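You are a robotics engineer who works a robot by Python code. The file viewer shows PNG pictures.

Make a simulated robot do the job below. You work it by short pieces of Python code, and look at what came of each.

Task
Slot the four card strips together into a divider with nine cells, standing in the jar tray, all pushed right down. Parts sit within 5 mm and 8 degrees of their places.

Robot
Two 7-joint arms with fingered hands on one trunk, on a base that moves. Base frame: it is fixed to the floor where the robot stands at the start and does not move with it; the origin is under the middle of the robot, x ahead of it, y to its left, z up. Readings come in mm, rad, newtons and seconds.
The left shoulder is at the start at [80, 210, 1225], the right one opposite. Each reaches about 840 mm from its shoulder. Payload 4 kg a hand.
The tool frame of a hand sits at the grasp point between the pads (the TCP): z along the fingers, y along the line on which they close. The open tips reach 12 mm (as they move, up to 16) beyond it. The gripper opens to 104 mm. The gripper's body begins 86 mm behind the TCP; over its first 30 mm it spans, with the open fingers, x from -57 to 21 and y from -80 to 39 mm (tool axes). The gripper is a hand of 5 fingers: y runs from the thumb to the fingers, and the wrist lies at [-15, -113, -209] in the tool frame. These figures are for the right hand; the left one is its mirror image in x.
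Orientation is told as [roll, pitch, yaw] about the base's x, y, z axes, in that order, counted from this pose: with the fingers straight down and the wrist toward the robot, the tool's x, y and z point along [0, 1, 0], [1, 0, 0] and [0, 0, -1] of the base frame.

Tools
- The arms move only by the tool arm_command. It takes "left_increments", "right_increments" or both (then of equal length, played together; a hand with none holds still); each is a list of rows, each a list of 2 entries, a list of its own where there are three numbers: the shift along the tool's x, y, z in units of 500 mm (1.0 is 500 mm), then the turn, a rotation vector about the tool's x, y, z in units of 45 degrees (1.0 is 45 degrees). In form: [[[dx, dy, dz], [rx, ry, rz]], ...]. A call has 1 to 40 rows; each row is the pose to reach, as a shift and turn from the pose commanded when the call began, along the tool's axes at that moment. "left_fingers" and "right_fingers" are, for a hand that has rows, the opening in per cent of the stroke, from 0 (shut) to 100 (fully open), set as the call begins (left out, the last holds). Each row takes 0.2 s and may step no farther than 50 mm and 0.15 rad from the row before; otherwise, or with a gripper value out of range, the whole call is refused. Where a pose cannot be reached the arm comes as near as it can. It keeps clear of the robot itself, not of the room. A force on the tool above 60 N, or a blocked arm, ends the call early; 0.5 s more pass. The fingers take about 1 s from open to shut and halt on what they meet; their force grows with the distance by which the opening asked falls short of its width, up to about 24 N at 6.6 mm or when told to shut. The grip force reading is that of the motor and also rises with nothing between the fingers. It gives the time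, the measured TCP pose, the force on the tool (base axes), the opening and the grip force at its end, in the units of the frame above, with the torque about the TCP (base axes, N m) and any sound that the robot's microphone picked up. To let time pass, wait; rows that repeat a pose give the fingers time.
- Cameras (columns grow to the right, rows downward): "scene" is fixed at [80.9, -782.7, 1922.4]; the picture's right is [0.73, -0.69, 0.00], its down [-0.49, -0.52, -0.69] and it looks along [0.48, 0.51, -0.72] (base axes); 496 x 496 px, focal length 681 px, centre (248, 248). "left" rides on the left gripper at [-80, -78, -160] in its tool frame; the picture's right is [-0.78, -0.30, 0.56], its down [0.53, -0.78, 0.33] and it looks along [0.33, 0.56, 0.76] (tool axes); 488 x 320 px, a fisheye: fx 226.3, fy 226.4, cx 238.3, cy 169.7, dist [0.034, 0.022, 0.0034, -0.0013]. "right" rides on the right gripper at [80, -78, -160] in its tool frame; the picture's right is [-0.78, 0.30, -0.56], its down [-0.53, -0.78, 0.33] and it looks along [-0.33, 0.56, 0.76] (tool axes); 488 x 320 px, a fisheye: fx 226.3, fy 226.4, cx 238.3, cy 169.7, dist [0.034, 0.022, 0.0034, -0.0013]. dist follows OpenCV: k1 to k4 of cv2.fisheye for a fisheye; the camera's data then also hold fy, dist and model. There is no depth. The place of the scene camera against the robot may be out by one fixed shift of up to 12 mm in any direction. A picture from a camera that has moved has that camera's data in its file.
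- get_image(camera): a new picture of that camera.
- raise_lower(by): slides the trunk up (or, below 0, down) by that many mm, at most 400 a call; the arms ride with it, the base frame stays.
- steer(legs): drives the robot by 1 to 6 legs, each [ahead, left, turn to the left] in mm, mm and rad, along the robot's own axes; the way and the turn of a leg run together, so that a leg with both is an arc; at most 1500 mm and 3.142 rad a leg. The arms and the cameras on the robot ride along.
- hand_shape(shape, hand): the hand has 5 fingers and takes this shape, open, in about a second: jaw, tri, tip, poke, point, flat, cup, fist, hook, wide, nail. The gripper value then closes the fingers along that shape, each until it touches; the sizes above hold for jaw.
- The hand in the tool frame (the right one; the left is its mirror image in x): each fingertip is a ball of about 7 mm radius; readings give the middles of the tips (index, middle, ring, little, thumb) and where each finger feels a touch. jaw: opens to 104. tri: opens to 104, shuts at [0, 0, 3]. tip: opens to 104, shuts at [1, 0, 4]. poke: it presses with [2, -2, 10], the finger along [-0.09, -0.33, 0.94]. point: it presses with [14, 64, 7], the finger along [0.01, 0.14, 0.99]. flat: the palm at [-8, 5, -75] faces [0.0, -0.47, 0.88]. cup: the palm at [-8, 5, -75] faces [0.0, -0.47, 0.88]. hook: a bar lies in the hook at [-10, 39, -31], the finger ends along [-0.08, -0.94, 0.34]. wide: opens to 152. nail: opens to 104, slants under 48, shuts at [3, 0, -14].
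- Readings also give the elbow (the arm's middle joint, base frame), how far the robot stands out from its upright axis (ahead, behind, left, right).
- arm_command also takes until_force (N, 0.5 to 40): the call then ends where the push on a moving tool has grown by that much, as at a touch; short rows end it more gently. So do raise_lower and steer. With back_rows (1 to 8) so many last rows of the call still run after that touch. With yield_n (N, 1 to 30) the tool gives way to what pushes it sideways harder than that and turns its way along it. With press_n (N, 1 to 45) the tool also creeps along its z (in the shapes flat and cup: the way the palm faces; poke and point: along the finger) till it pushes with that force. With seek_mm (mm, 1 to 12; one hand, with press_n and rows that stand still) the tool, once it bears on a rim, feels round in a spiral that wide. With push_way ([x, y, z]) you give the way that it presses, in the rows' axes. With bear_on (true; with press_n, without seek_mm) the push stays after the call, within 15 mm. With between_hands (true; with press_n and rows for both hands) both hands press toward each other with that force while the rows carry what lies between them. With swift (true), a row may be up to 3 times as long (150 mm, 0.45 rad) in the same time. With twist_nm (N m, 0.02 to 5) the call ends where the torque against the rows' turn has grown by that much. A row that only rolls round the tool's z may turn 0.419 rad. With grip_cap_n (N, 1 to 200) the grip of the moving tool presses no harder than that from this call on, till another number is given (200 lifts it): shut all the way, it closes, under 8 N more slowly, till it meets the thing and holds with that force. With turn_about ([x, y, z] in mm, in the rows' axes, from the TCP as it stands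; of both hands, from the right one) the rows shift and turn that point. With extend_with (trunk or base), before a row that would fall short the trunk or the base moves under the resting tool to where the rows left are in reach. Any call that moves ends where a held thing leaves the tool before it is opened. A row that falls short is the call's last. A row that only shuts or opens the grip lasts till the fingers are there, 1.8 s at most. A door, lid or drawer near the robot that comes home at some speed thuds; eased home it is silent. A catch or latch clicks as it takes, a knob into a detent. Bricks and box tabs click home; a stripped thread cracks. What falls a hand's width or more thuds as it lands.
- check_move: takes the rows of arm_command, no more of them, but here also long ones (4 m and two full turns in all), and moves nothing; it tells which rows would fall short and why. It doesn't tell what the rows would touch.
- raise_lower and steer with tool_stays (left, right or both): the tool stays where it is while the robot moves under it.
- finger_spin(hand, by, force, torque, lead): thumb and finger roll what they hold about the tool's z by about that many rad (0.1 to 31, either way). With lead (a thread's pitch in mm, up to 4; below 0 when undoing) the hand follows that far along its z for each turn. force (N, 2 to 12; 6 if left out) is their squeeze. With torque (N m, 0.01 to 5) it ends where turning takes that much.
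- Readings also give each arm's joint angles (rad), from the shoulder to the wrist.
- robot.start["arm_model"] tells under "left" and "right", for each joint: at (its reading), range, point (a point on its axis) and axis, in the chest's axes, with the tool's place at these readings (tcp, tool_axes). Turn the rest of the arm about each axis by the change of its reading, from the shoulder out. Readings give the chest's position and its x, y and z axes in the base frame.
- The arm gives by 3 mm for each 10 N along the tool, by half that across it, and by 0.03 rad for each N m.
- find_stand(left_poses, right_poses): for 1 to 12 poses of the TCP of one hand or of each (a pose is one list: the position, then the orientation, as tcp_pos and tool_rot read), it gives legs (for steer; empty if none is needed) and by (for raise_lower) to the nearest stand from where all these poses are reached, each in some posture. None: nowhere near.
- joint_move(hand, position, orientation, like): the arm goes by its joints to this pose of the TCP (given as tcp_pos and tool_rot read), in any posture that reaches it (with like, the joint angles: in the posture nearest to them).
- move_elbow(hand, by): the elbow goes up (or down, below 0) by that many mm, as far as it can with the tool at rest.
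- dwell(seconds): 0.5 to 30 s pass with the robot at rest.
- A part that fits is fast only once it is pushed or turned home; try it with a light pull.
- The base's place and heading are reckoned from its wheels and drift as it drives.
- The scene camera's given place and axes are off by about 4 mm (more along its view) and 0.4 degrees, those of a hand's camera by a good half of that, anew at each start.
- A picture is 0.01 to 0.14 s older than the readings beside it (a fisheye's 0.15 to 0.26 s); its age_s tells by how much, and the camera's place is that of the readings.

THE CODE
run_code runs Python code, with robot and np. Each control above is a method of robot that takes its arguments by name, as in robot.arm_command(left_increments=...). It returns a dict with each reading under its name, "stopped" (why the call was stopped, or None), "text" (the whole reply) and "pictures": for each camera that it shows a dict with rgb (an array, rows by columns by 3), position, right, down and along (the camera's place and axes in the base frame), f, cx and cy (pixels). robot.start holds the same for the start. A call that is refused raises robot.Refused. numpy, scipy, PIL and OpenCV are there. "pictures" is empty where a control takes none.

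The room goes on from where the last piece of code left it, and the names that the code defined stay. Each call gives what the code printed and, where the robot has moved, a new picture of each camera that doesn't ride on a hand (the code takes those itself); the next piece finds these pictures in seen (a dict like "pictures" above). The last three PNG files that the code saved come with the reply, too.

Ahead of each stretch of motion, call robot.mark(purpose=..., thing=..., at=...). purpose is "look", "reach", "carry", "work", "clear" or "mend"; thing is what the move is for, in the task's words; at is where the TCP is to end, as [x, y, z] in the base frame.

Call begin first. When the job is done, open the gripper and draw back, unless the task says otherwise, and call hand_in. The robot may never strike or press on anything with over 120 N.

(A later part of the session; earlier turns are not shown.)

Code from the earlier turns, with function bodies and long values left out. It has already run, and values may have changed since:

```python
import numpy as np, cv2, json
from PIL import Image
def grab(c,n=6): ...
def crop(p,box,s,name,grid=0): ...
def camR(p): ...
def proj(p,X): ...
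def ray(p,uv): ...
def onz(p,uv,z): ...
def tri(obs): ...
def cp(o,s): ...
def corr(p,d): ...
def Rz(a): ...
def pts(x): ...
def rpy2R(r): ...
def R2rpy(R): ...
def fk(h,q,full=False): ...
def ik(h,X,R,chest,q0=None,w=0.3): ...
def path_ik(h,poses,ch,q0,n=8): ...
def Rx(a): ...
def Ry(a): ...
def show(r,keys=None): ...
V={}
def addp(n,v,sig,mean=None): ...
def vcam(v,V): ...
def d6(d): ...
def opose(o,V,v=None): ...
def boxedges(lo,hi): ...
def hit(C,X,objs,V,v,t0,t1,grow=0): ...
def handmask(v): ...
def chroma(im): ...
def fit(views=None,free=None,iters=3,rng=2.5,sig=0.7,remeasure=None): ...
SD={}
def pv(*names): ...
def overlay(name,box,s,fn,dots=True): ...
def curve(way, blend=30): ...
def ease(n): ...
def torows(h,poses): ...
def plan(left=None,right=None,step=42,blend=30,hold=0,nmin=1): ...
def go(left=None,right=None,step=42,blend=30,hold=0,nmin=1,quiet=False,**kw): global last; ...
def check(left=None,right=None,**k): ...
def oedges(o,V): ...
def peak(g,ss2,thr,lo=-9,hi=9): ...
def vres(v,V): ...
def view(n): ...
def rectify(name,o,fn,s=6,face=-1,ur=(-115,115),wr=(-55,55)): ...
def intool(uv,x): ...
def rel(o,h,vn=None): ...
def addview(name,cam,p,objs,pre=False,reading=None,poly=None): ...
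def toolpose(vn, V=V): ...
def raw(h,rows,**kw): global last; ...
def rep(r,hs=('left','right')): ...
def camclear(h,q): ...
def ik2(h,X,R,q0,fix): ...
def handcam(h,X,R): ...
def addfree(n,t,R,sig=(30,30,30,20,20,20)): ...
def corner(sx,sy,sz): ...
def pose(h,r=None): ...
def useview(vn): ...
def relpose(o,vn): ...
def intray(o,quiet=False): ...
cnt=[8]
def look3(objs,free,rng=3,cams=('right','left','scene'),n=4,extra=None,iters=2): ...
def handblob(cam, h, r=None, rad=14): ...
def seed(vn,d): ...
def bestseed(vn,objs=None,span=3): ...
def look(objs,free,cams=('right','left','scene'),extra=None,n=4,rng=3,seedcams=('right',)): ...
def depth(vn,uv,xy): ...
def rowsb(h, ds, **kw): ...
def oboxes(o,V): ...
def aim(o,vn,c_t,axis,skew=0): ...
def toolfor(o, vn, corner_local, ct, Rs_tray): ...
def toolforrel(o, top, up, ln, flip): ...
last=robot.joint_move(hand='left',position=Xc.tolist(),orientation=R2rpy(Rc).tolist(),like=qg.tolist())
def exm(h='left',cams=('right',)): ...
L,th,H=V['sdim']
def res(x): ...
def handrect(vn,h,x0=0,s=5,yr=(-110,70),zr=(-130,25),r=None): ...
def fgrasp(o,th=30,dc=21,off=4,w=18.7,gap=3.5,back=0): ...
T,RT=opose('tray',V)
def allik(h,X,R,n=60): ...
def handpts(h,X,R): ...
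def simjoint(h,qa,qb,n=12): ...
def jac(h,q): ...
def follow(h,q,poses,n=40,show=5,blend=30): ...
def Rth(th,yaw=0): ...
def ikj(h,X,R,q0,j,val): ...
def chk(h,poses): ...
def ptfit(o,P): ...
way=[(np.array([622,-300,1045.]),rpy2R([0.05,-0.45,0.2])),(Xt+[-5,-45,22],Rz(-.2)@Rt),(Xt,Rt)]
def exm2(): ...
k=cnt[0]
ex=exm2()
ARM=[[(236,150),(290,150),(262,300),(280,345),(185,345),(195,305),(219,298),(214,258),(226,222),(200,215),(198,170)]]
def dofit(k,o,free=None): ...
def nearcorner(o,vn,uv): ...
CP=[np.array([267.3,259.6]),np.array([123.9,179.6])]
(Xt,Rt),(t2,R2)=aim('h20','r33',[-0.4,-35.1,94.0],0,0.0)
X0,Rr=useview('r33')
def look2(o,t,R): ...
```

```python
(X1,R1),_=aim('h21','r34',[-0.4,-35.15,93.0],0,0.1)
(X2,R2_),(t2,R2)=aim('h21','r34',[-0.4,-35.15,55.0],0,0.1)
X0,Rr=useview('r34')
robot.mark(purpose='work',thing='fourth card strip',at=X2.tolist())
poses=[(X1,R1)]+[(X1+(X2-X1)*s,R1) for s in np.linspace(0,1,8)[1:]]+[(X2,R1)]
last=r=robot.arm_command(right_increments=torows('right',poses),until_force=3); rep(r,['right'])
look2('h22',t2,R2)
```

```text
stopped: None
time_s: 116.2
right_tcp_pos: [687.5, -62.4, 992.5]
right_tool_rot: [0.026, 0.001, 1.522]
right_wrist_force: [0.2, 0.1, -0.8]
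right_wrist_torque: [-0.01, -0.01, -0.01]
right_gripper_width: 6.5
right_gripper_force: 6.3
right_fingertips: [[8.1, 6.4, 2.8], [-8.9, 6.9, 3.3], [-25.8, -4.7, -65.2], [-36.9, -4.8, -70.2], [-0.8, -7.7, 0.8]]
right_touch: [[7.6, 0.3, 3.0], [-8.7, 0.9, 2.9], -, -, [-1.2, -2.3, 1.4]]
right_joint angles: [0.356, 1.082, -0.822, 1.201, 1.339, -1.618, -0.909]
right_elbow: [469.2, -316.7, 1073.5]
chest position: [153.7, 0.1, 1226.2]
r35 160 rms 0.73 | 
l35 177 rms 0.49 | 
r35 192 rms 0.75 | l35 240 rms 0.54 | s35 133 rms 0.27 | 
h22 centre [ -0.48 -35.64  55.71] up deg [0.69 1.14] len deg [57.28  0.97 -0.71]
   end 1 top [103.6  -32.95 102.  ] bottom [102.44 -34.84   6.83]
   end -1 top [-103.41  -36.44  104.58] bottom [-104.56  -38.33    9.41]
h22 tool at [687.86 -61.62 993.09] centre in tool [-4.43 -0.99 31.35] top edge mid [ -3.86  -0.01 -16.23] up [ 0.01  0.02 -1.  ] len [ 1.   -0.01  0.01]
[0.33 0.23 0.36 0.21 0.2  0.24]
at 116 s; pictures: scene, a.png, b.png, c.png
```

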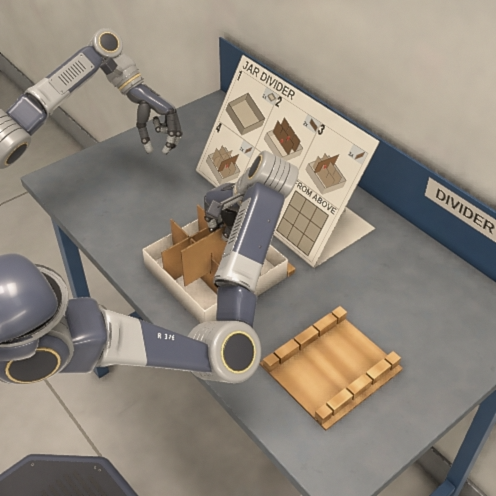

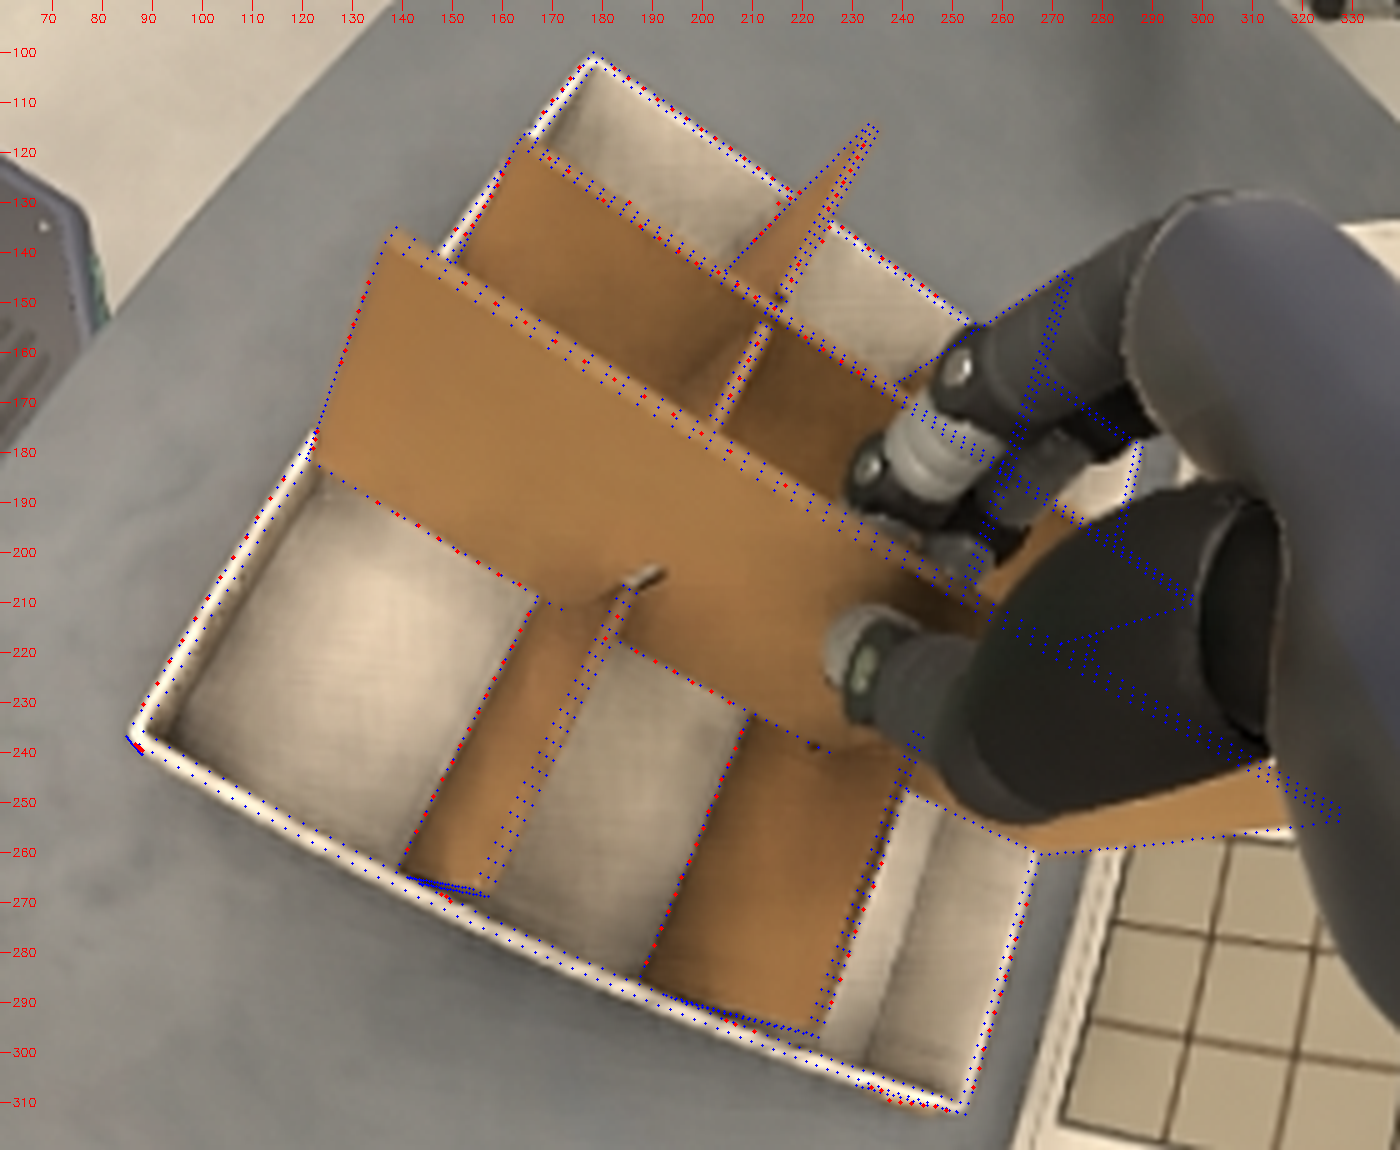

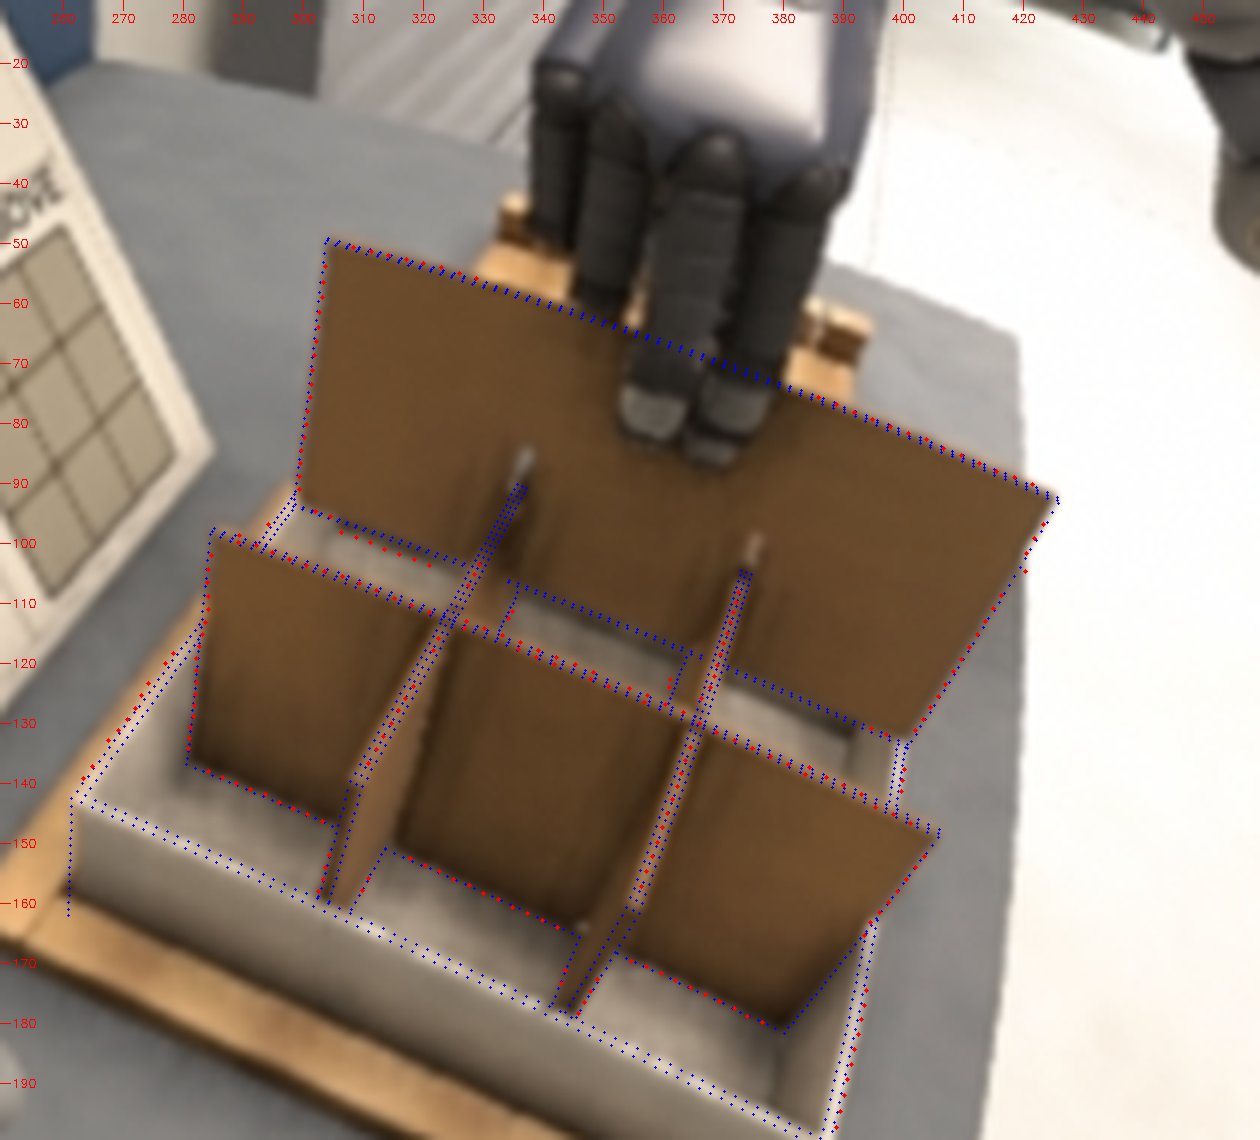

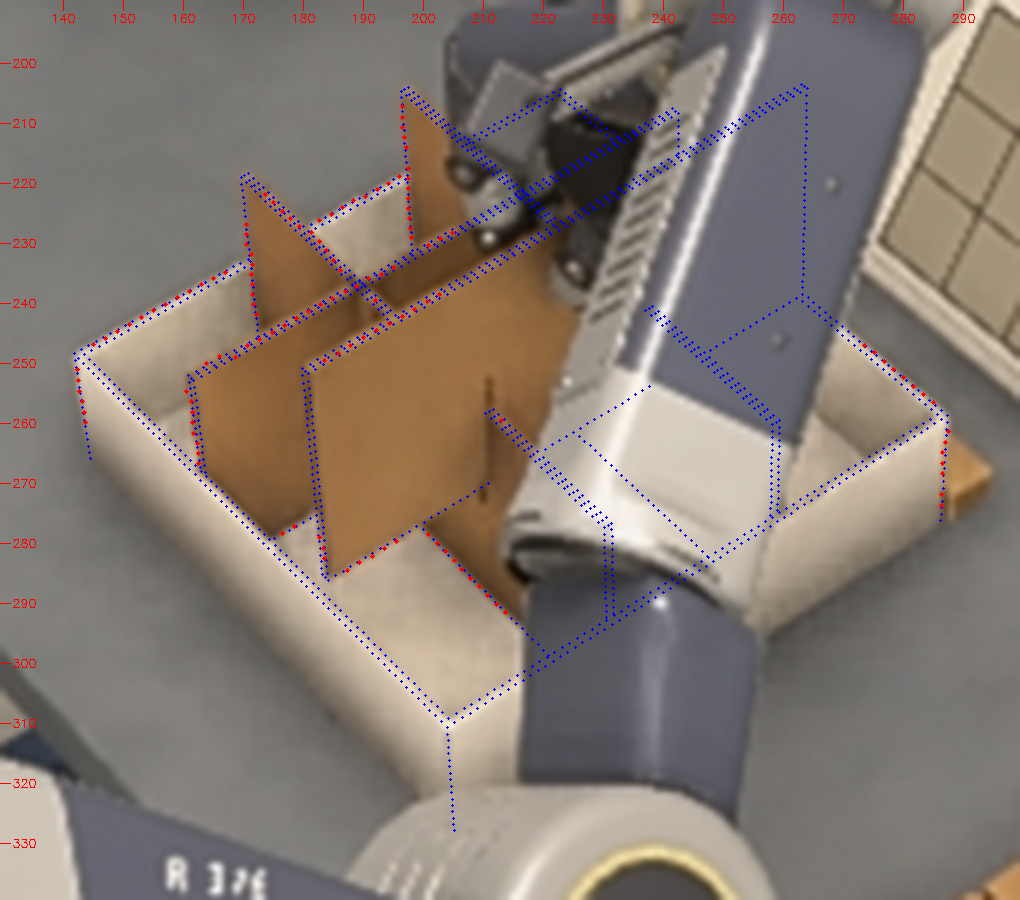

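```python
view('r35')['pts']=[]; view('l35')['extra']=list(view('l35')['extra'])+[[(303,92),(328,100),(326,108),(301,100)]]
view('r35')['pts']=[('h22',corner(*nearcorner('h22','r35',np.array([267.,260.3]))),np.array([267.2,260.3]))]
fit(['r35','l35','s35'],['h22','v_r35','v_l35'],rng=2,iters=3); intray('h22'); relpose('h22','r35')
a=crop(view('r35')['p'],(105,160,145,200),14,'a.png',10); b=crop(view('r35')['p'],(245,240,285,280),14,'a.png',10); c=crop(view('l35')['p'],(280,75,320,115),14,'a.png',10); d=crop(view('l35')['p'],(380,112,420,152),14,'a.png',10)
Image.fromarray(np.vstack([np.hstack([a,b]),np.hstack([c,d])])).save('a.png')
overlay('r35',(100,150,290,280),7,'b.png'); overlay('l35',(275,40,435,160),8,'c.png')
```

```text
r35 189 rms 0.48 | l35 233 rms 0.45 | s35 132 rms 0.26 | 
h22 centre [ -0.49 -35.84  55.8 ] up deg [0.62 1.23] len deg [57.28  0.97 -0.64]
   end 1 top [103.53 -33.06 102.23] bottom [102.5  -35.11   7.06]
   end -1 top [-103.49  -36.56  104.53] bottom [-104.51  -38.61    9.36]
h22 tool at [687.86 -61.85 993.2 ] centre in tool [-4.42 -0.96 31.37] top edge mid [ -3.78   0.1  -16.21] up [ 0.01  0.02 -1.  ] len [ 1.   -0.01  0.01]
at 116 s; pictures: a.png, b.png, c.png
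```

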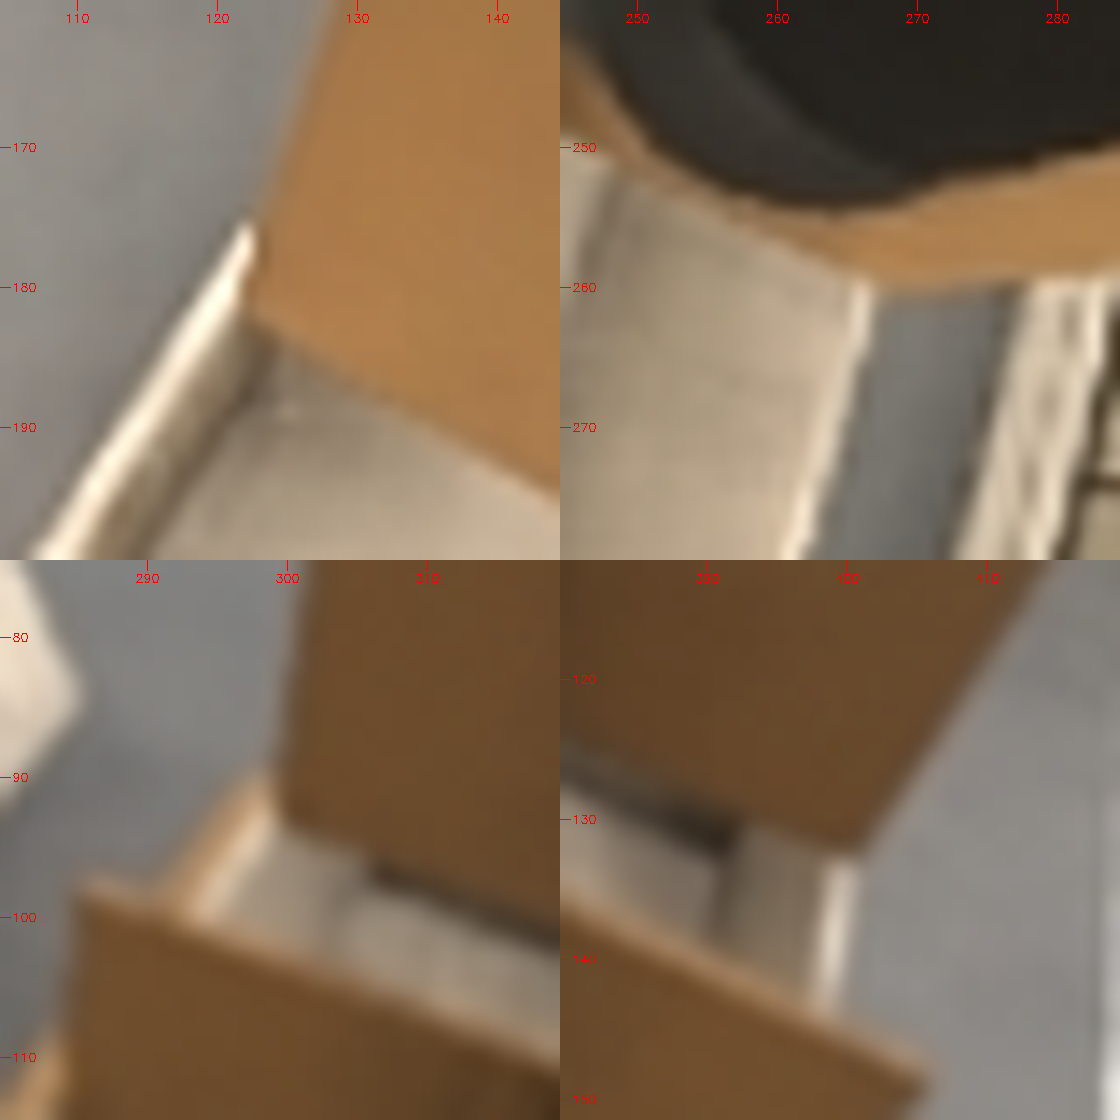

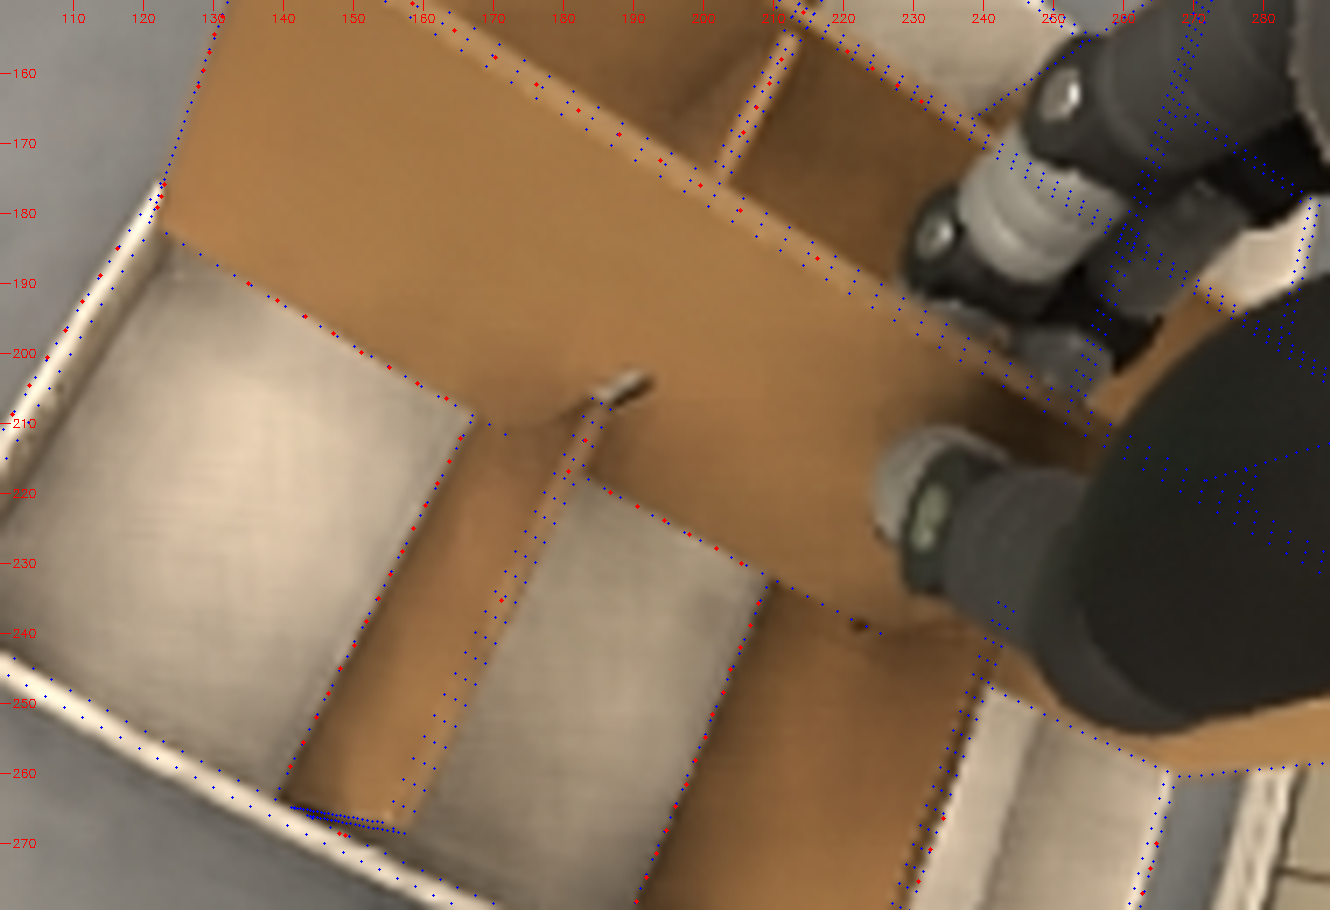

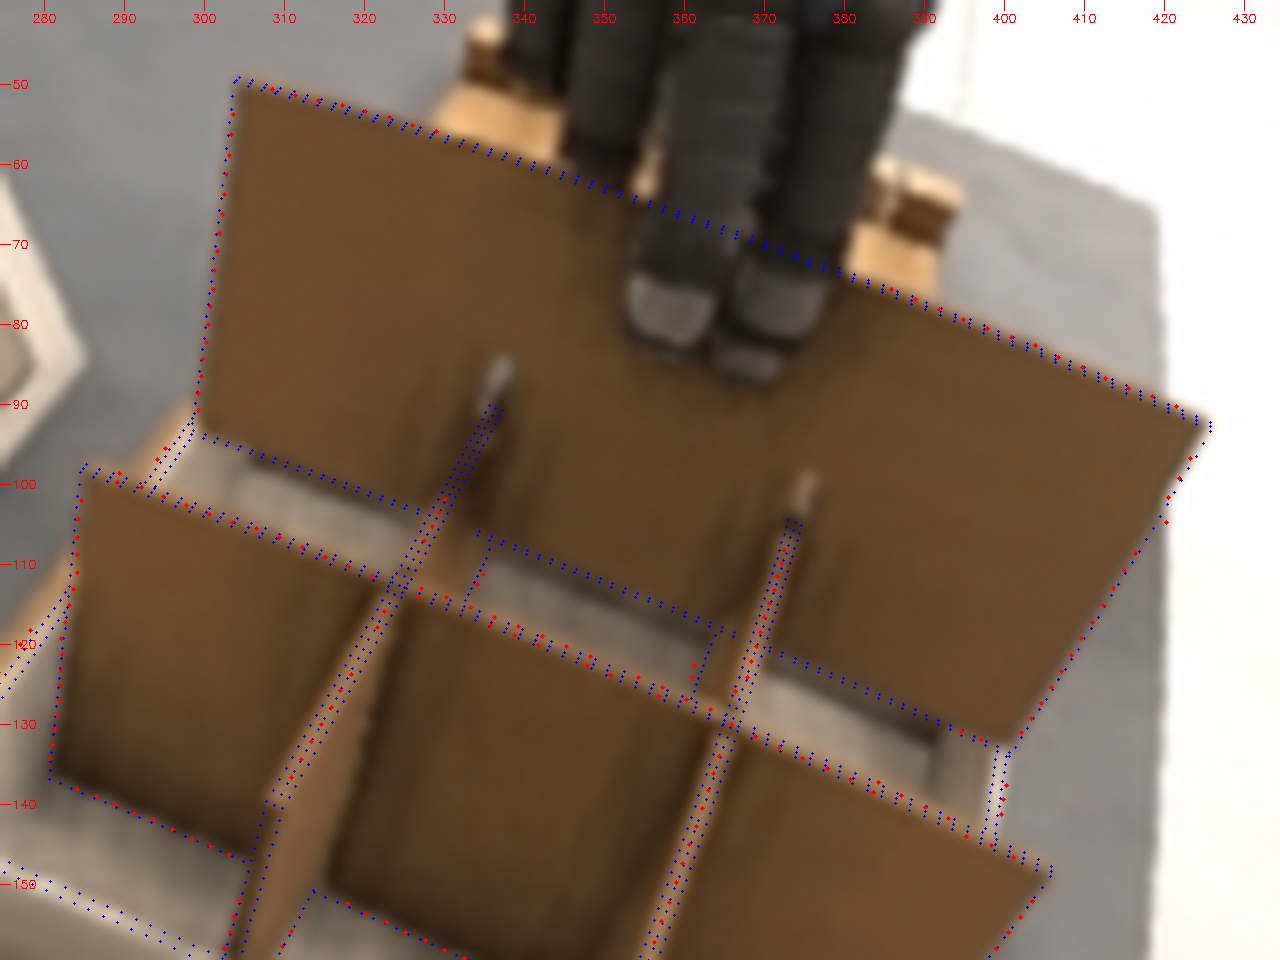

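```python
(X1,R1),_=aim('h22','r35',[0.0,-35.15,53.5],0,0.2)
(X2,R2_),(t2,R2)=aim('h22','r35',[0.0,-35.15,35.0],0,0.2)
X0,Rr=useview('r35')
robot.mark(purpose='work',thing='fourth card strip',at=X2.tolist())
poses=[(X1,R1)]+[(X1+(X2-X1)*s,R1) for s in np.linspace(0,1,7)[1:]]+[(X2,R1)]
last=r=robot.arm_command(right_increments=torows('right',poses),until_force=4); rep(r,['right'])
CP=[]
look2('h23',t2,R2)
```

```text
stopped: None
time_s: 118.2
right_tcp_pos: [686.5, -62.0, 970.7]
right_tool_rot: [0.015, -0.019, 1.517]
right_wrist_force: [-0.7, 0.1, 0.2]
right_wrist_torque: [-0.01, -0.05, -0.03]
right_gripper_width: 3.6
right_gripper_force: 6.4
right_fingertips: [[8.1, 6.4, 2.8], [-8.9, 6.9, 3.3], [-25.8, -4.7, -65.2], [-36.9, -4.8, -70.2], [-0.6, -7.9, 1.3]]
right_touch: [[8.4, 0.9, 2.4], [-9.3, 1.3, 3.4], -, -, [-1.0, -1.9, 2.0]]
right_joint angles: [0.372, 1.023, -0.833, 1.22, 1.312, -1.576, -0.939]
right_elbow: [453.2, -310.8, 1056.2]
chest position: [153.6, 0.0, 1226.2]
r36 148 rms 0.5 | 
l36 164 rms 0.28 | 
r36 173 rms 0.5 | l36 213 rms 0.3 | s36 127 rms 0.27 | 
h23 centre [ -0.67 -33.61  33.39] up deg [ 0.23 -1.16] len deg [57.29  0.41 -0.22]
   end 1 top [103.05 -33.82  80.57] bottom [102.66 -31.9  -14.61]
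   end -1 top [-104.    -35.31   81.38] bottom [-104.39  -33.39  -13.8 ]
h23 tool at [687.91 -60.05 969.99] centre in tool [-3.91 -0.99 30.61] top edge mid [ -3.53  -1.15 -16.98] up [ 0.01 -0.   -1.  ] len [ 1.   -0.    0.01]
[0.4  0.21 0.41 0.24 0.34 0.31]
at 118 s; pictures: scene, a.png, b.png, c.png
```

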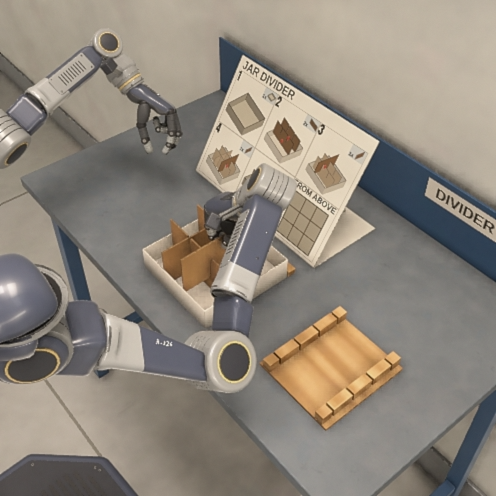

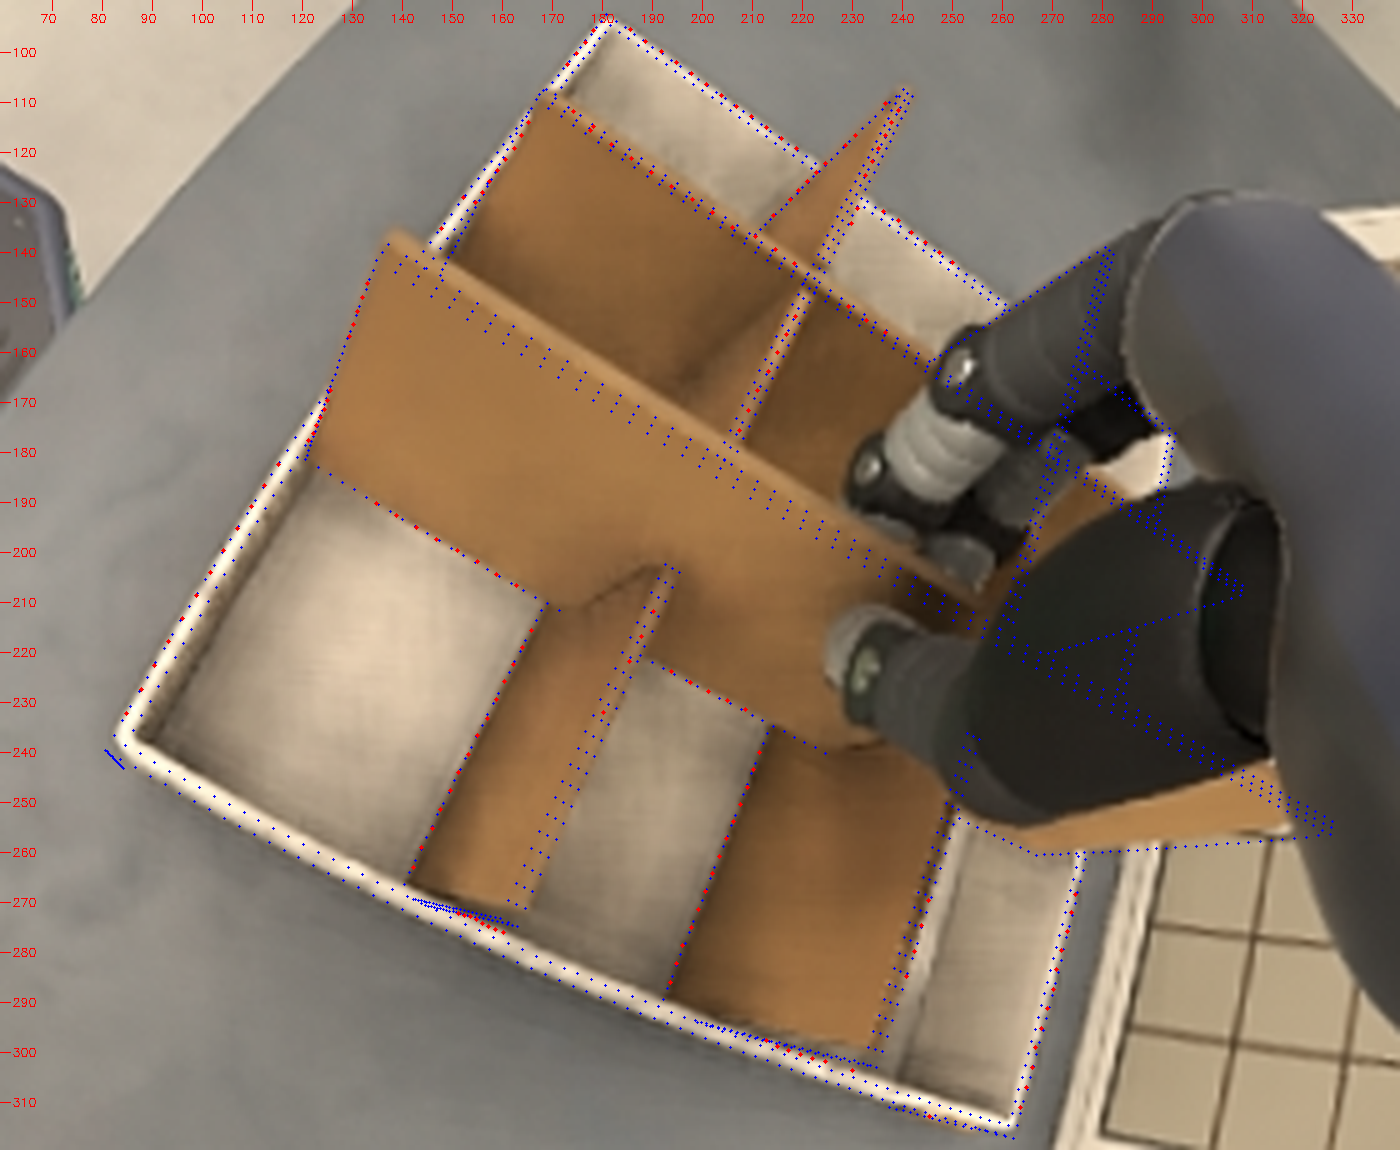

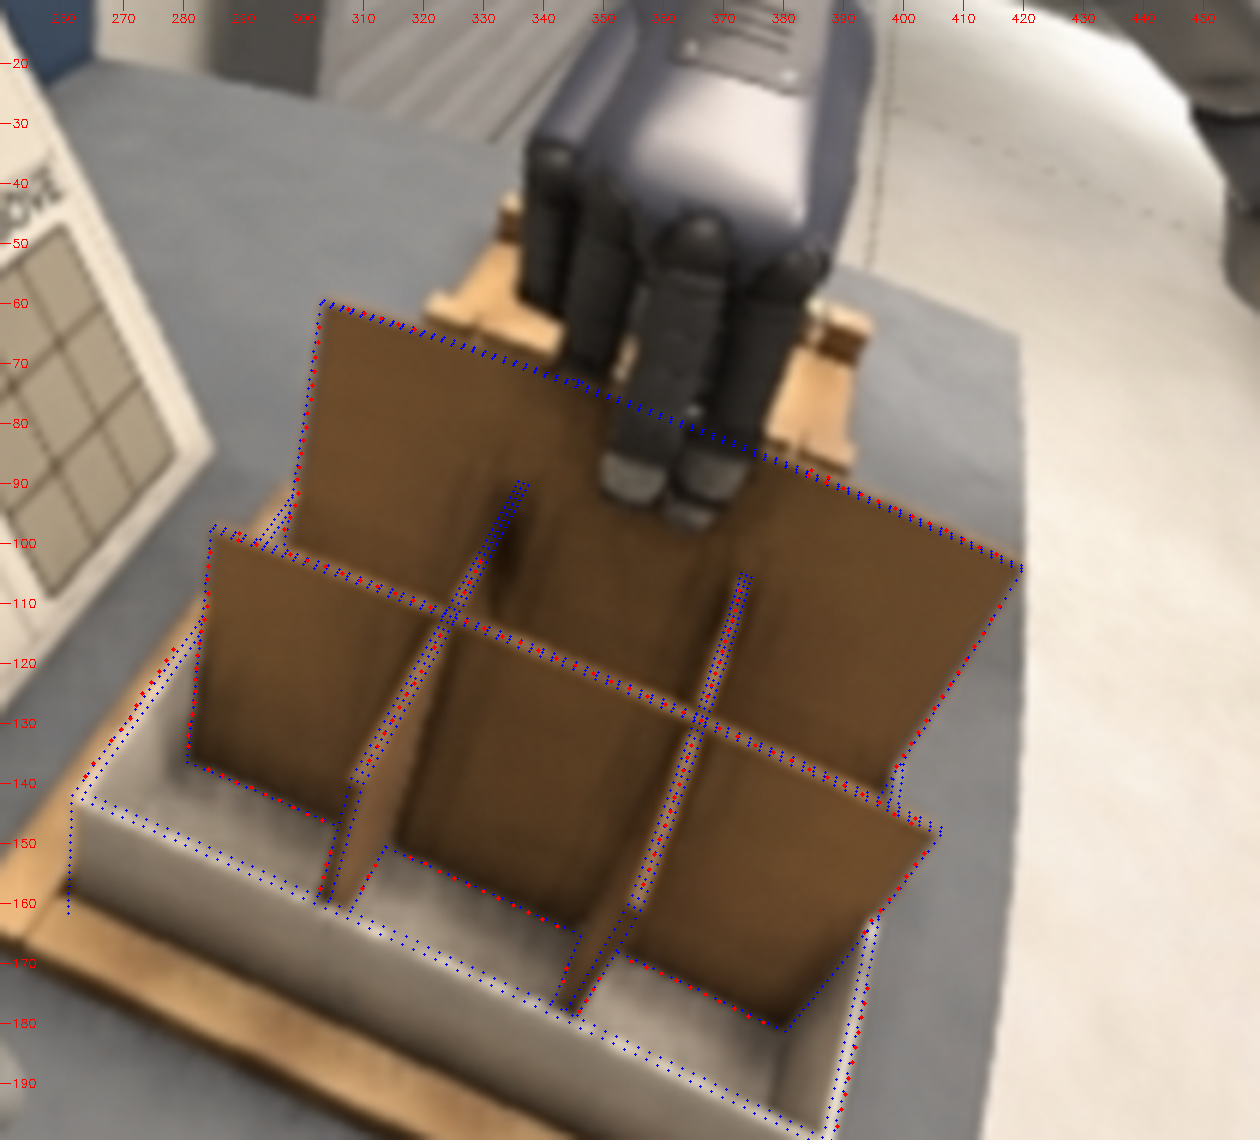

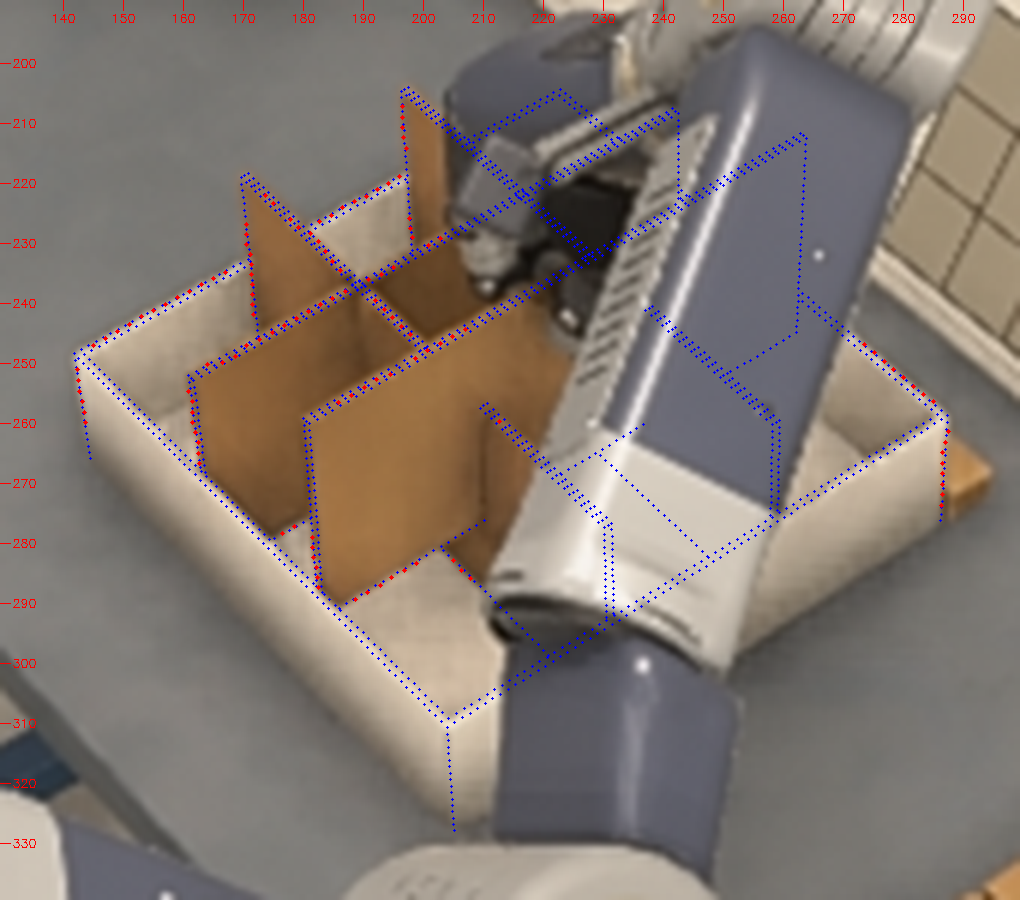

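```python
X0,Rr=useview('r36')
robot.mark(purpose='work',thing='fourth card strip',at=(X0+RT@[0,0,-38]).tolist())
r=rowsb('right',[RT@[0,0,-z] for z in (5,10,15,20,25,30,33,36,38,40,41.5,43)],until_force=5)
t,R=opose('h23',V); dz=pose('right')[0][2]-X0[2]; print(dz)
(_,_),(t2,R2)=aim('h23','r36',[-0.6,-35.0,max(33.9+dz,-4)],0,0.2)
look2('D',t2,R2)
```

```text
stopped: stopped in row 12 (right hand): the force on the tool changed by as much as was asked; the commanded pose now lies on the row's line, as far along as the tool got
time_s: 121.4
right_tcp_pos: [687.3, -60.8, 932.4]
right_tool_rot: [0.015, -0.019, 1.517]
right_wrist_force: [0.2, 0.3, 0.3]
right_wrist_torque: [-0.02, -0.03, 0.05]
right_gripper_width: 4.7
right_gripper_force: 6.2
right_fingertips: [[8.1, 6.4, 2.8], [-8.9, 6.9, 3.3], [-25.8, -4.7, -65.2], [-36.9, -4.8, -70.2], [-0.5, -8.8, 2.5]]
right_touch: [[8.3, 1.2, 3.3], [-8.9, 0.7, 2.7], -, -, [-0.3, -2.0, 2.7]]
right_joint angles: [0.37, 0.955, -0.85, 1.183, 1.272, -1.518, -1.007]
right_elbow: [447.7, -309.8, 1039.8]
chest position: [153.4, 0.1, 1226.1]
stopped in row 12 (right hand): the force on the tool changed by as much as was asked; the commanded pose now lies on the row's line, as far along as the tool got
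-37.588933954148274
r37 142 rms 0.59 | 
l37 172 rms 0.35 | 
r37 168 rms 0.54 | l37 209 rms 0.35 | s37 123 rms 0.32 | 
D centre [ -0.66 -33.4   -4.86] up deg [ 0.04 -0.45] len deg [57.3   0.1  -0.04]
   end 1 top [102.9  -33.58  42.66] bottom [102.83 -32.84 -52.53]
   end -1 top [-104.15  -33.95   42.81] bottom [-104.22  -33.21  -52.39]
D tool at [688.53 -61.39 931.97] centre in tool [-3.17  0.41 30.89] top edge mid [ -2.72   0.99 -16.71] up [ 0.01  0.01 -1.  ] len [1.   0.   0.01]
[0.38 0.29 0.39 0.3  0.21 0.3 ]
at 121 s; pictures: scene, a.png, b.png, c.png
```

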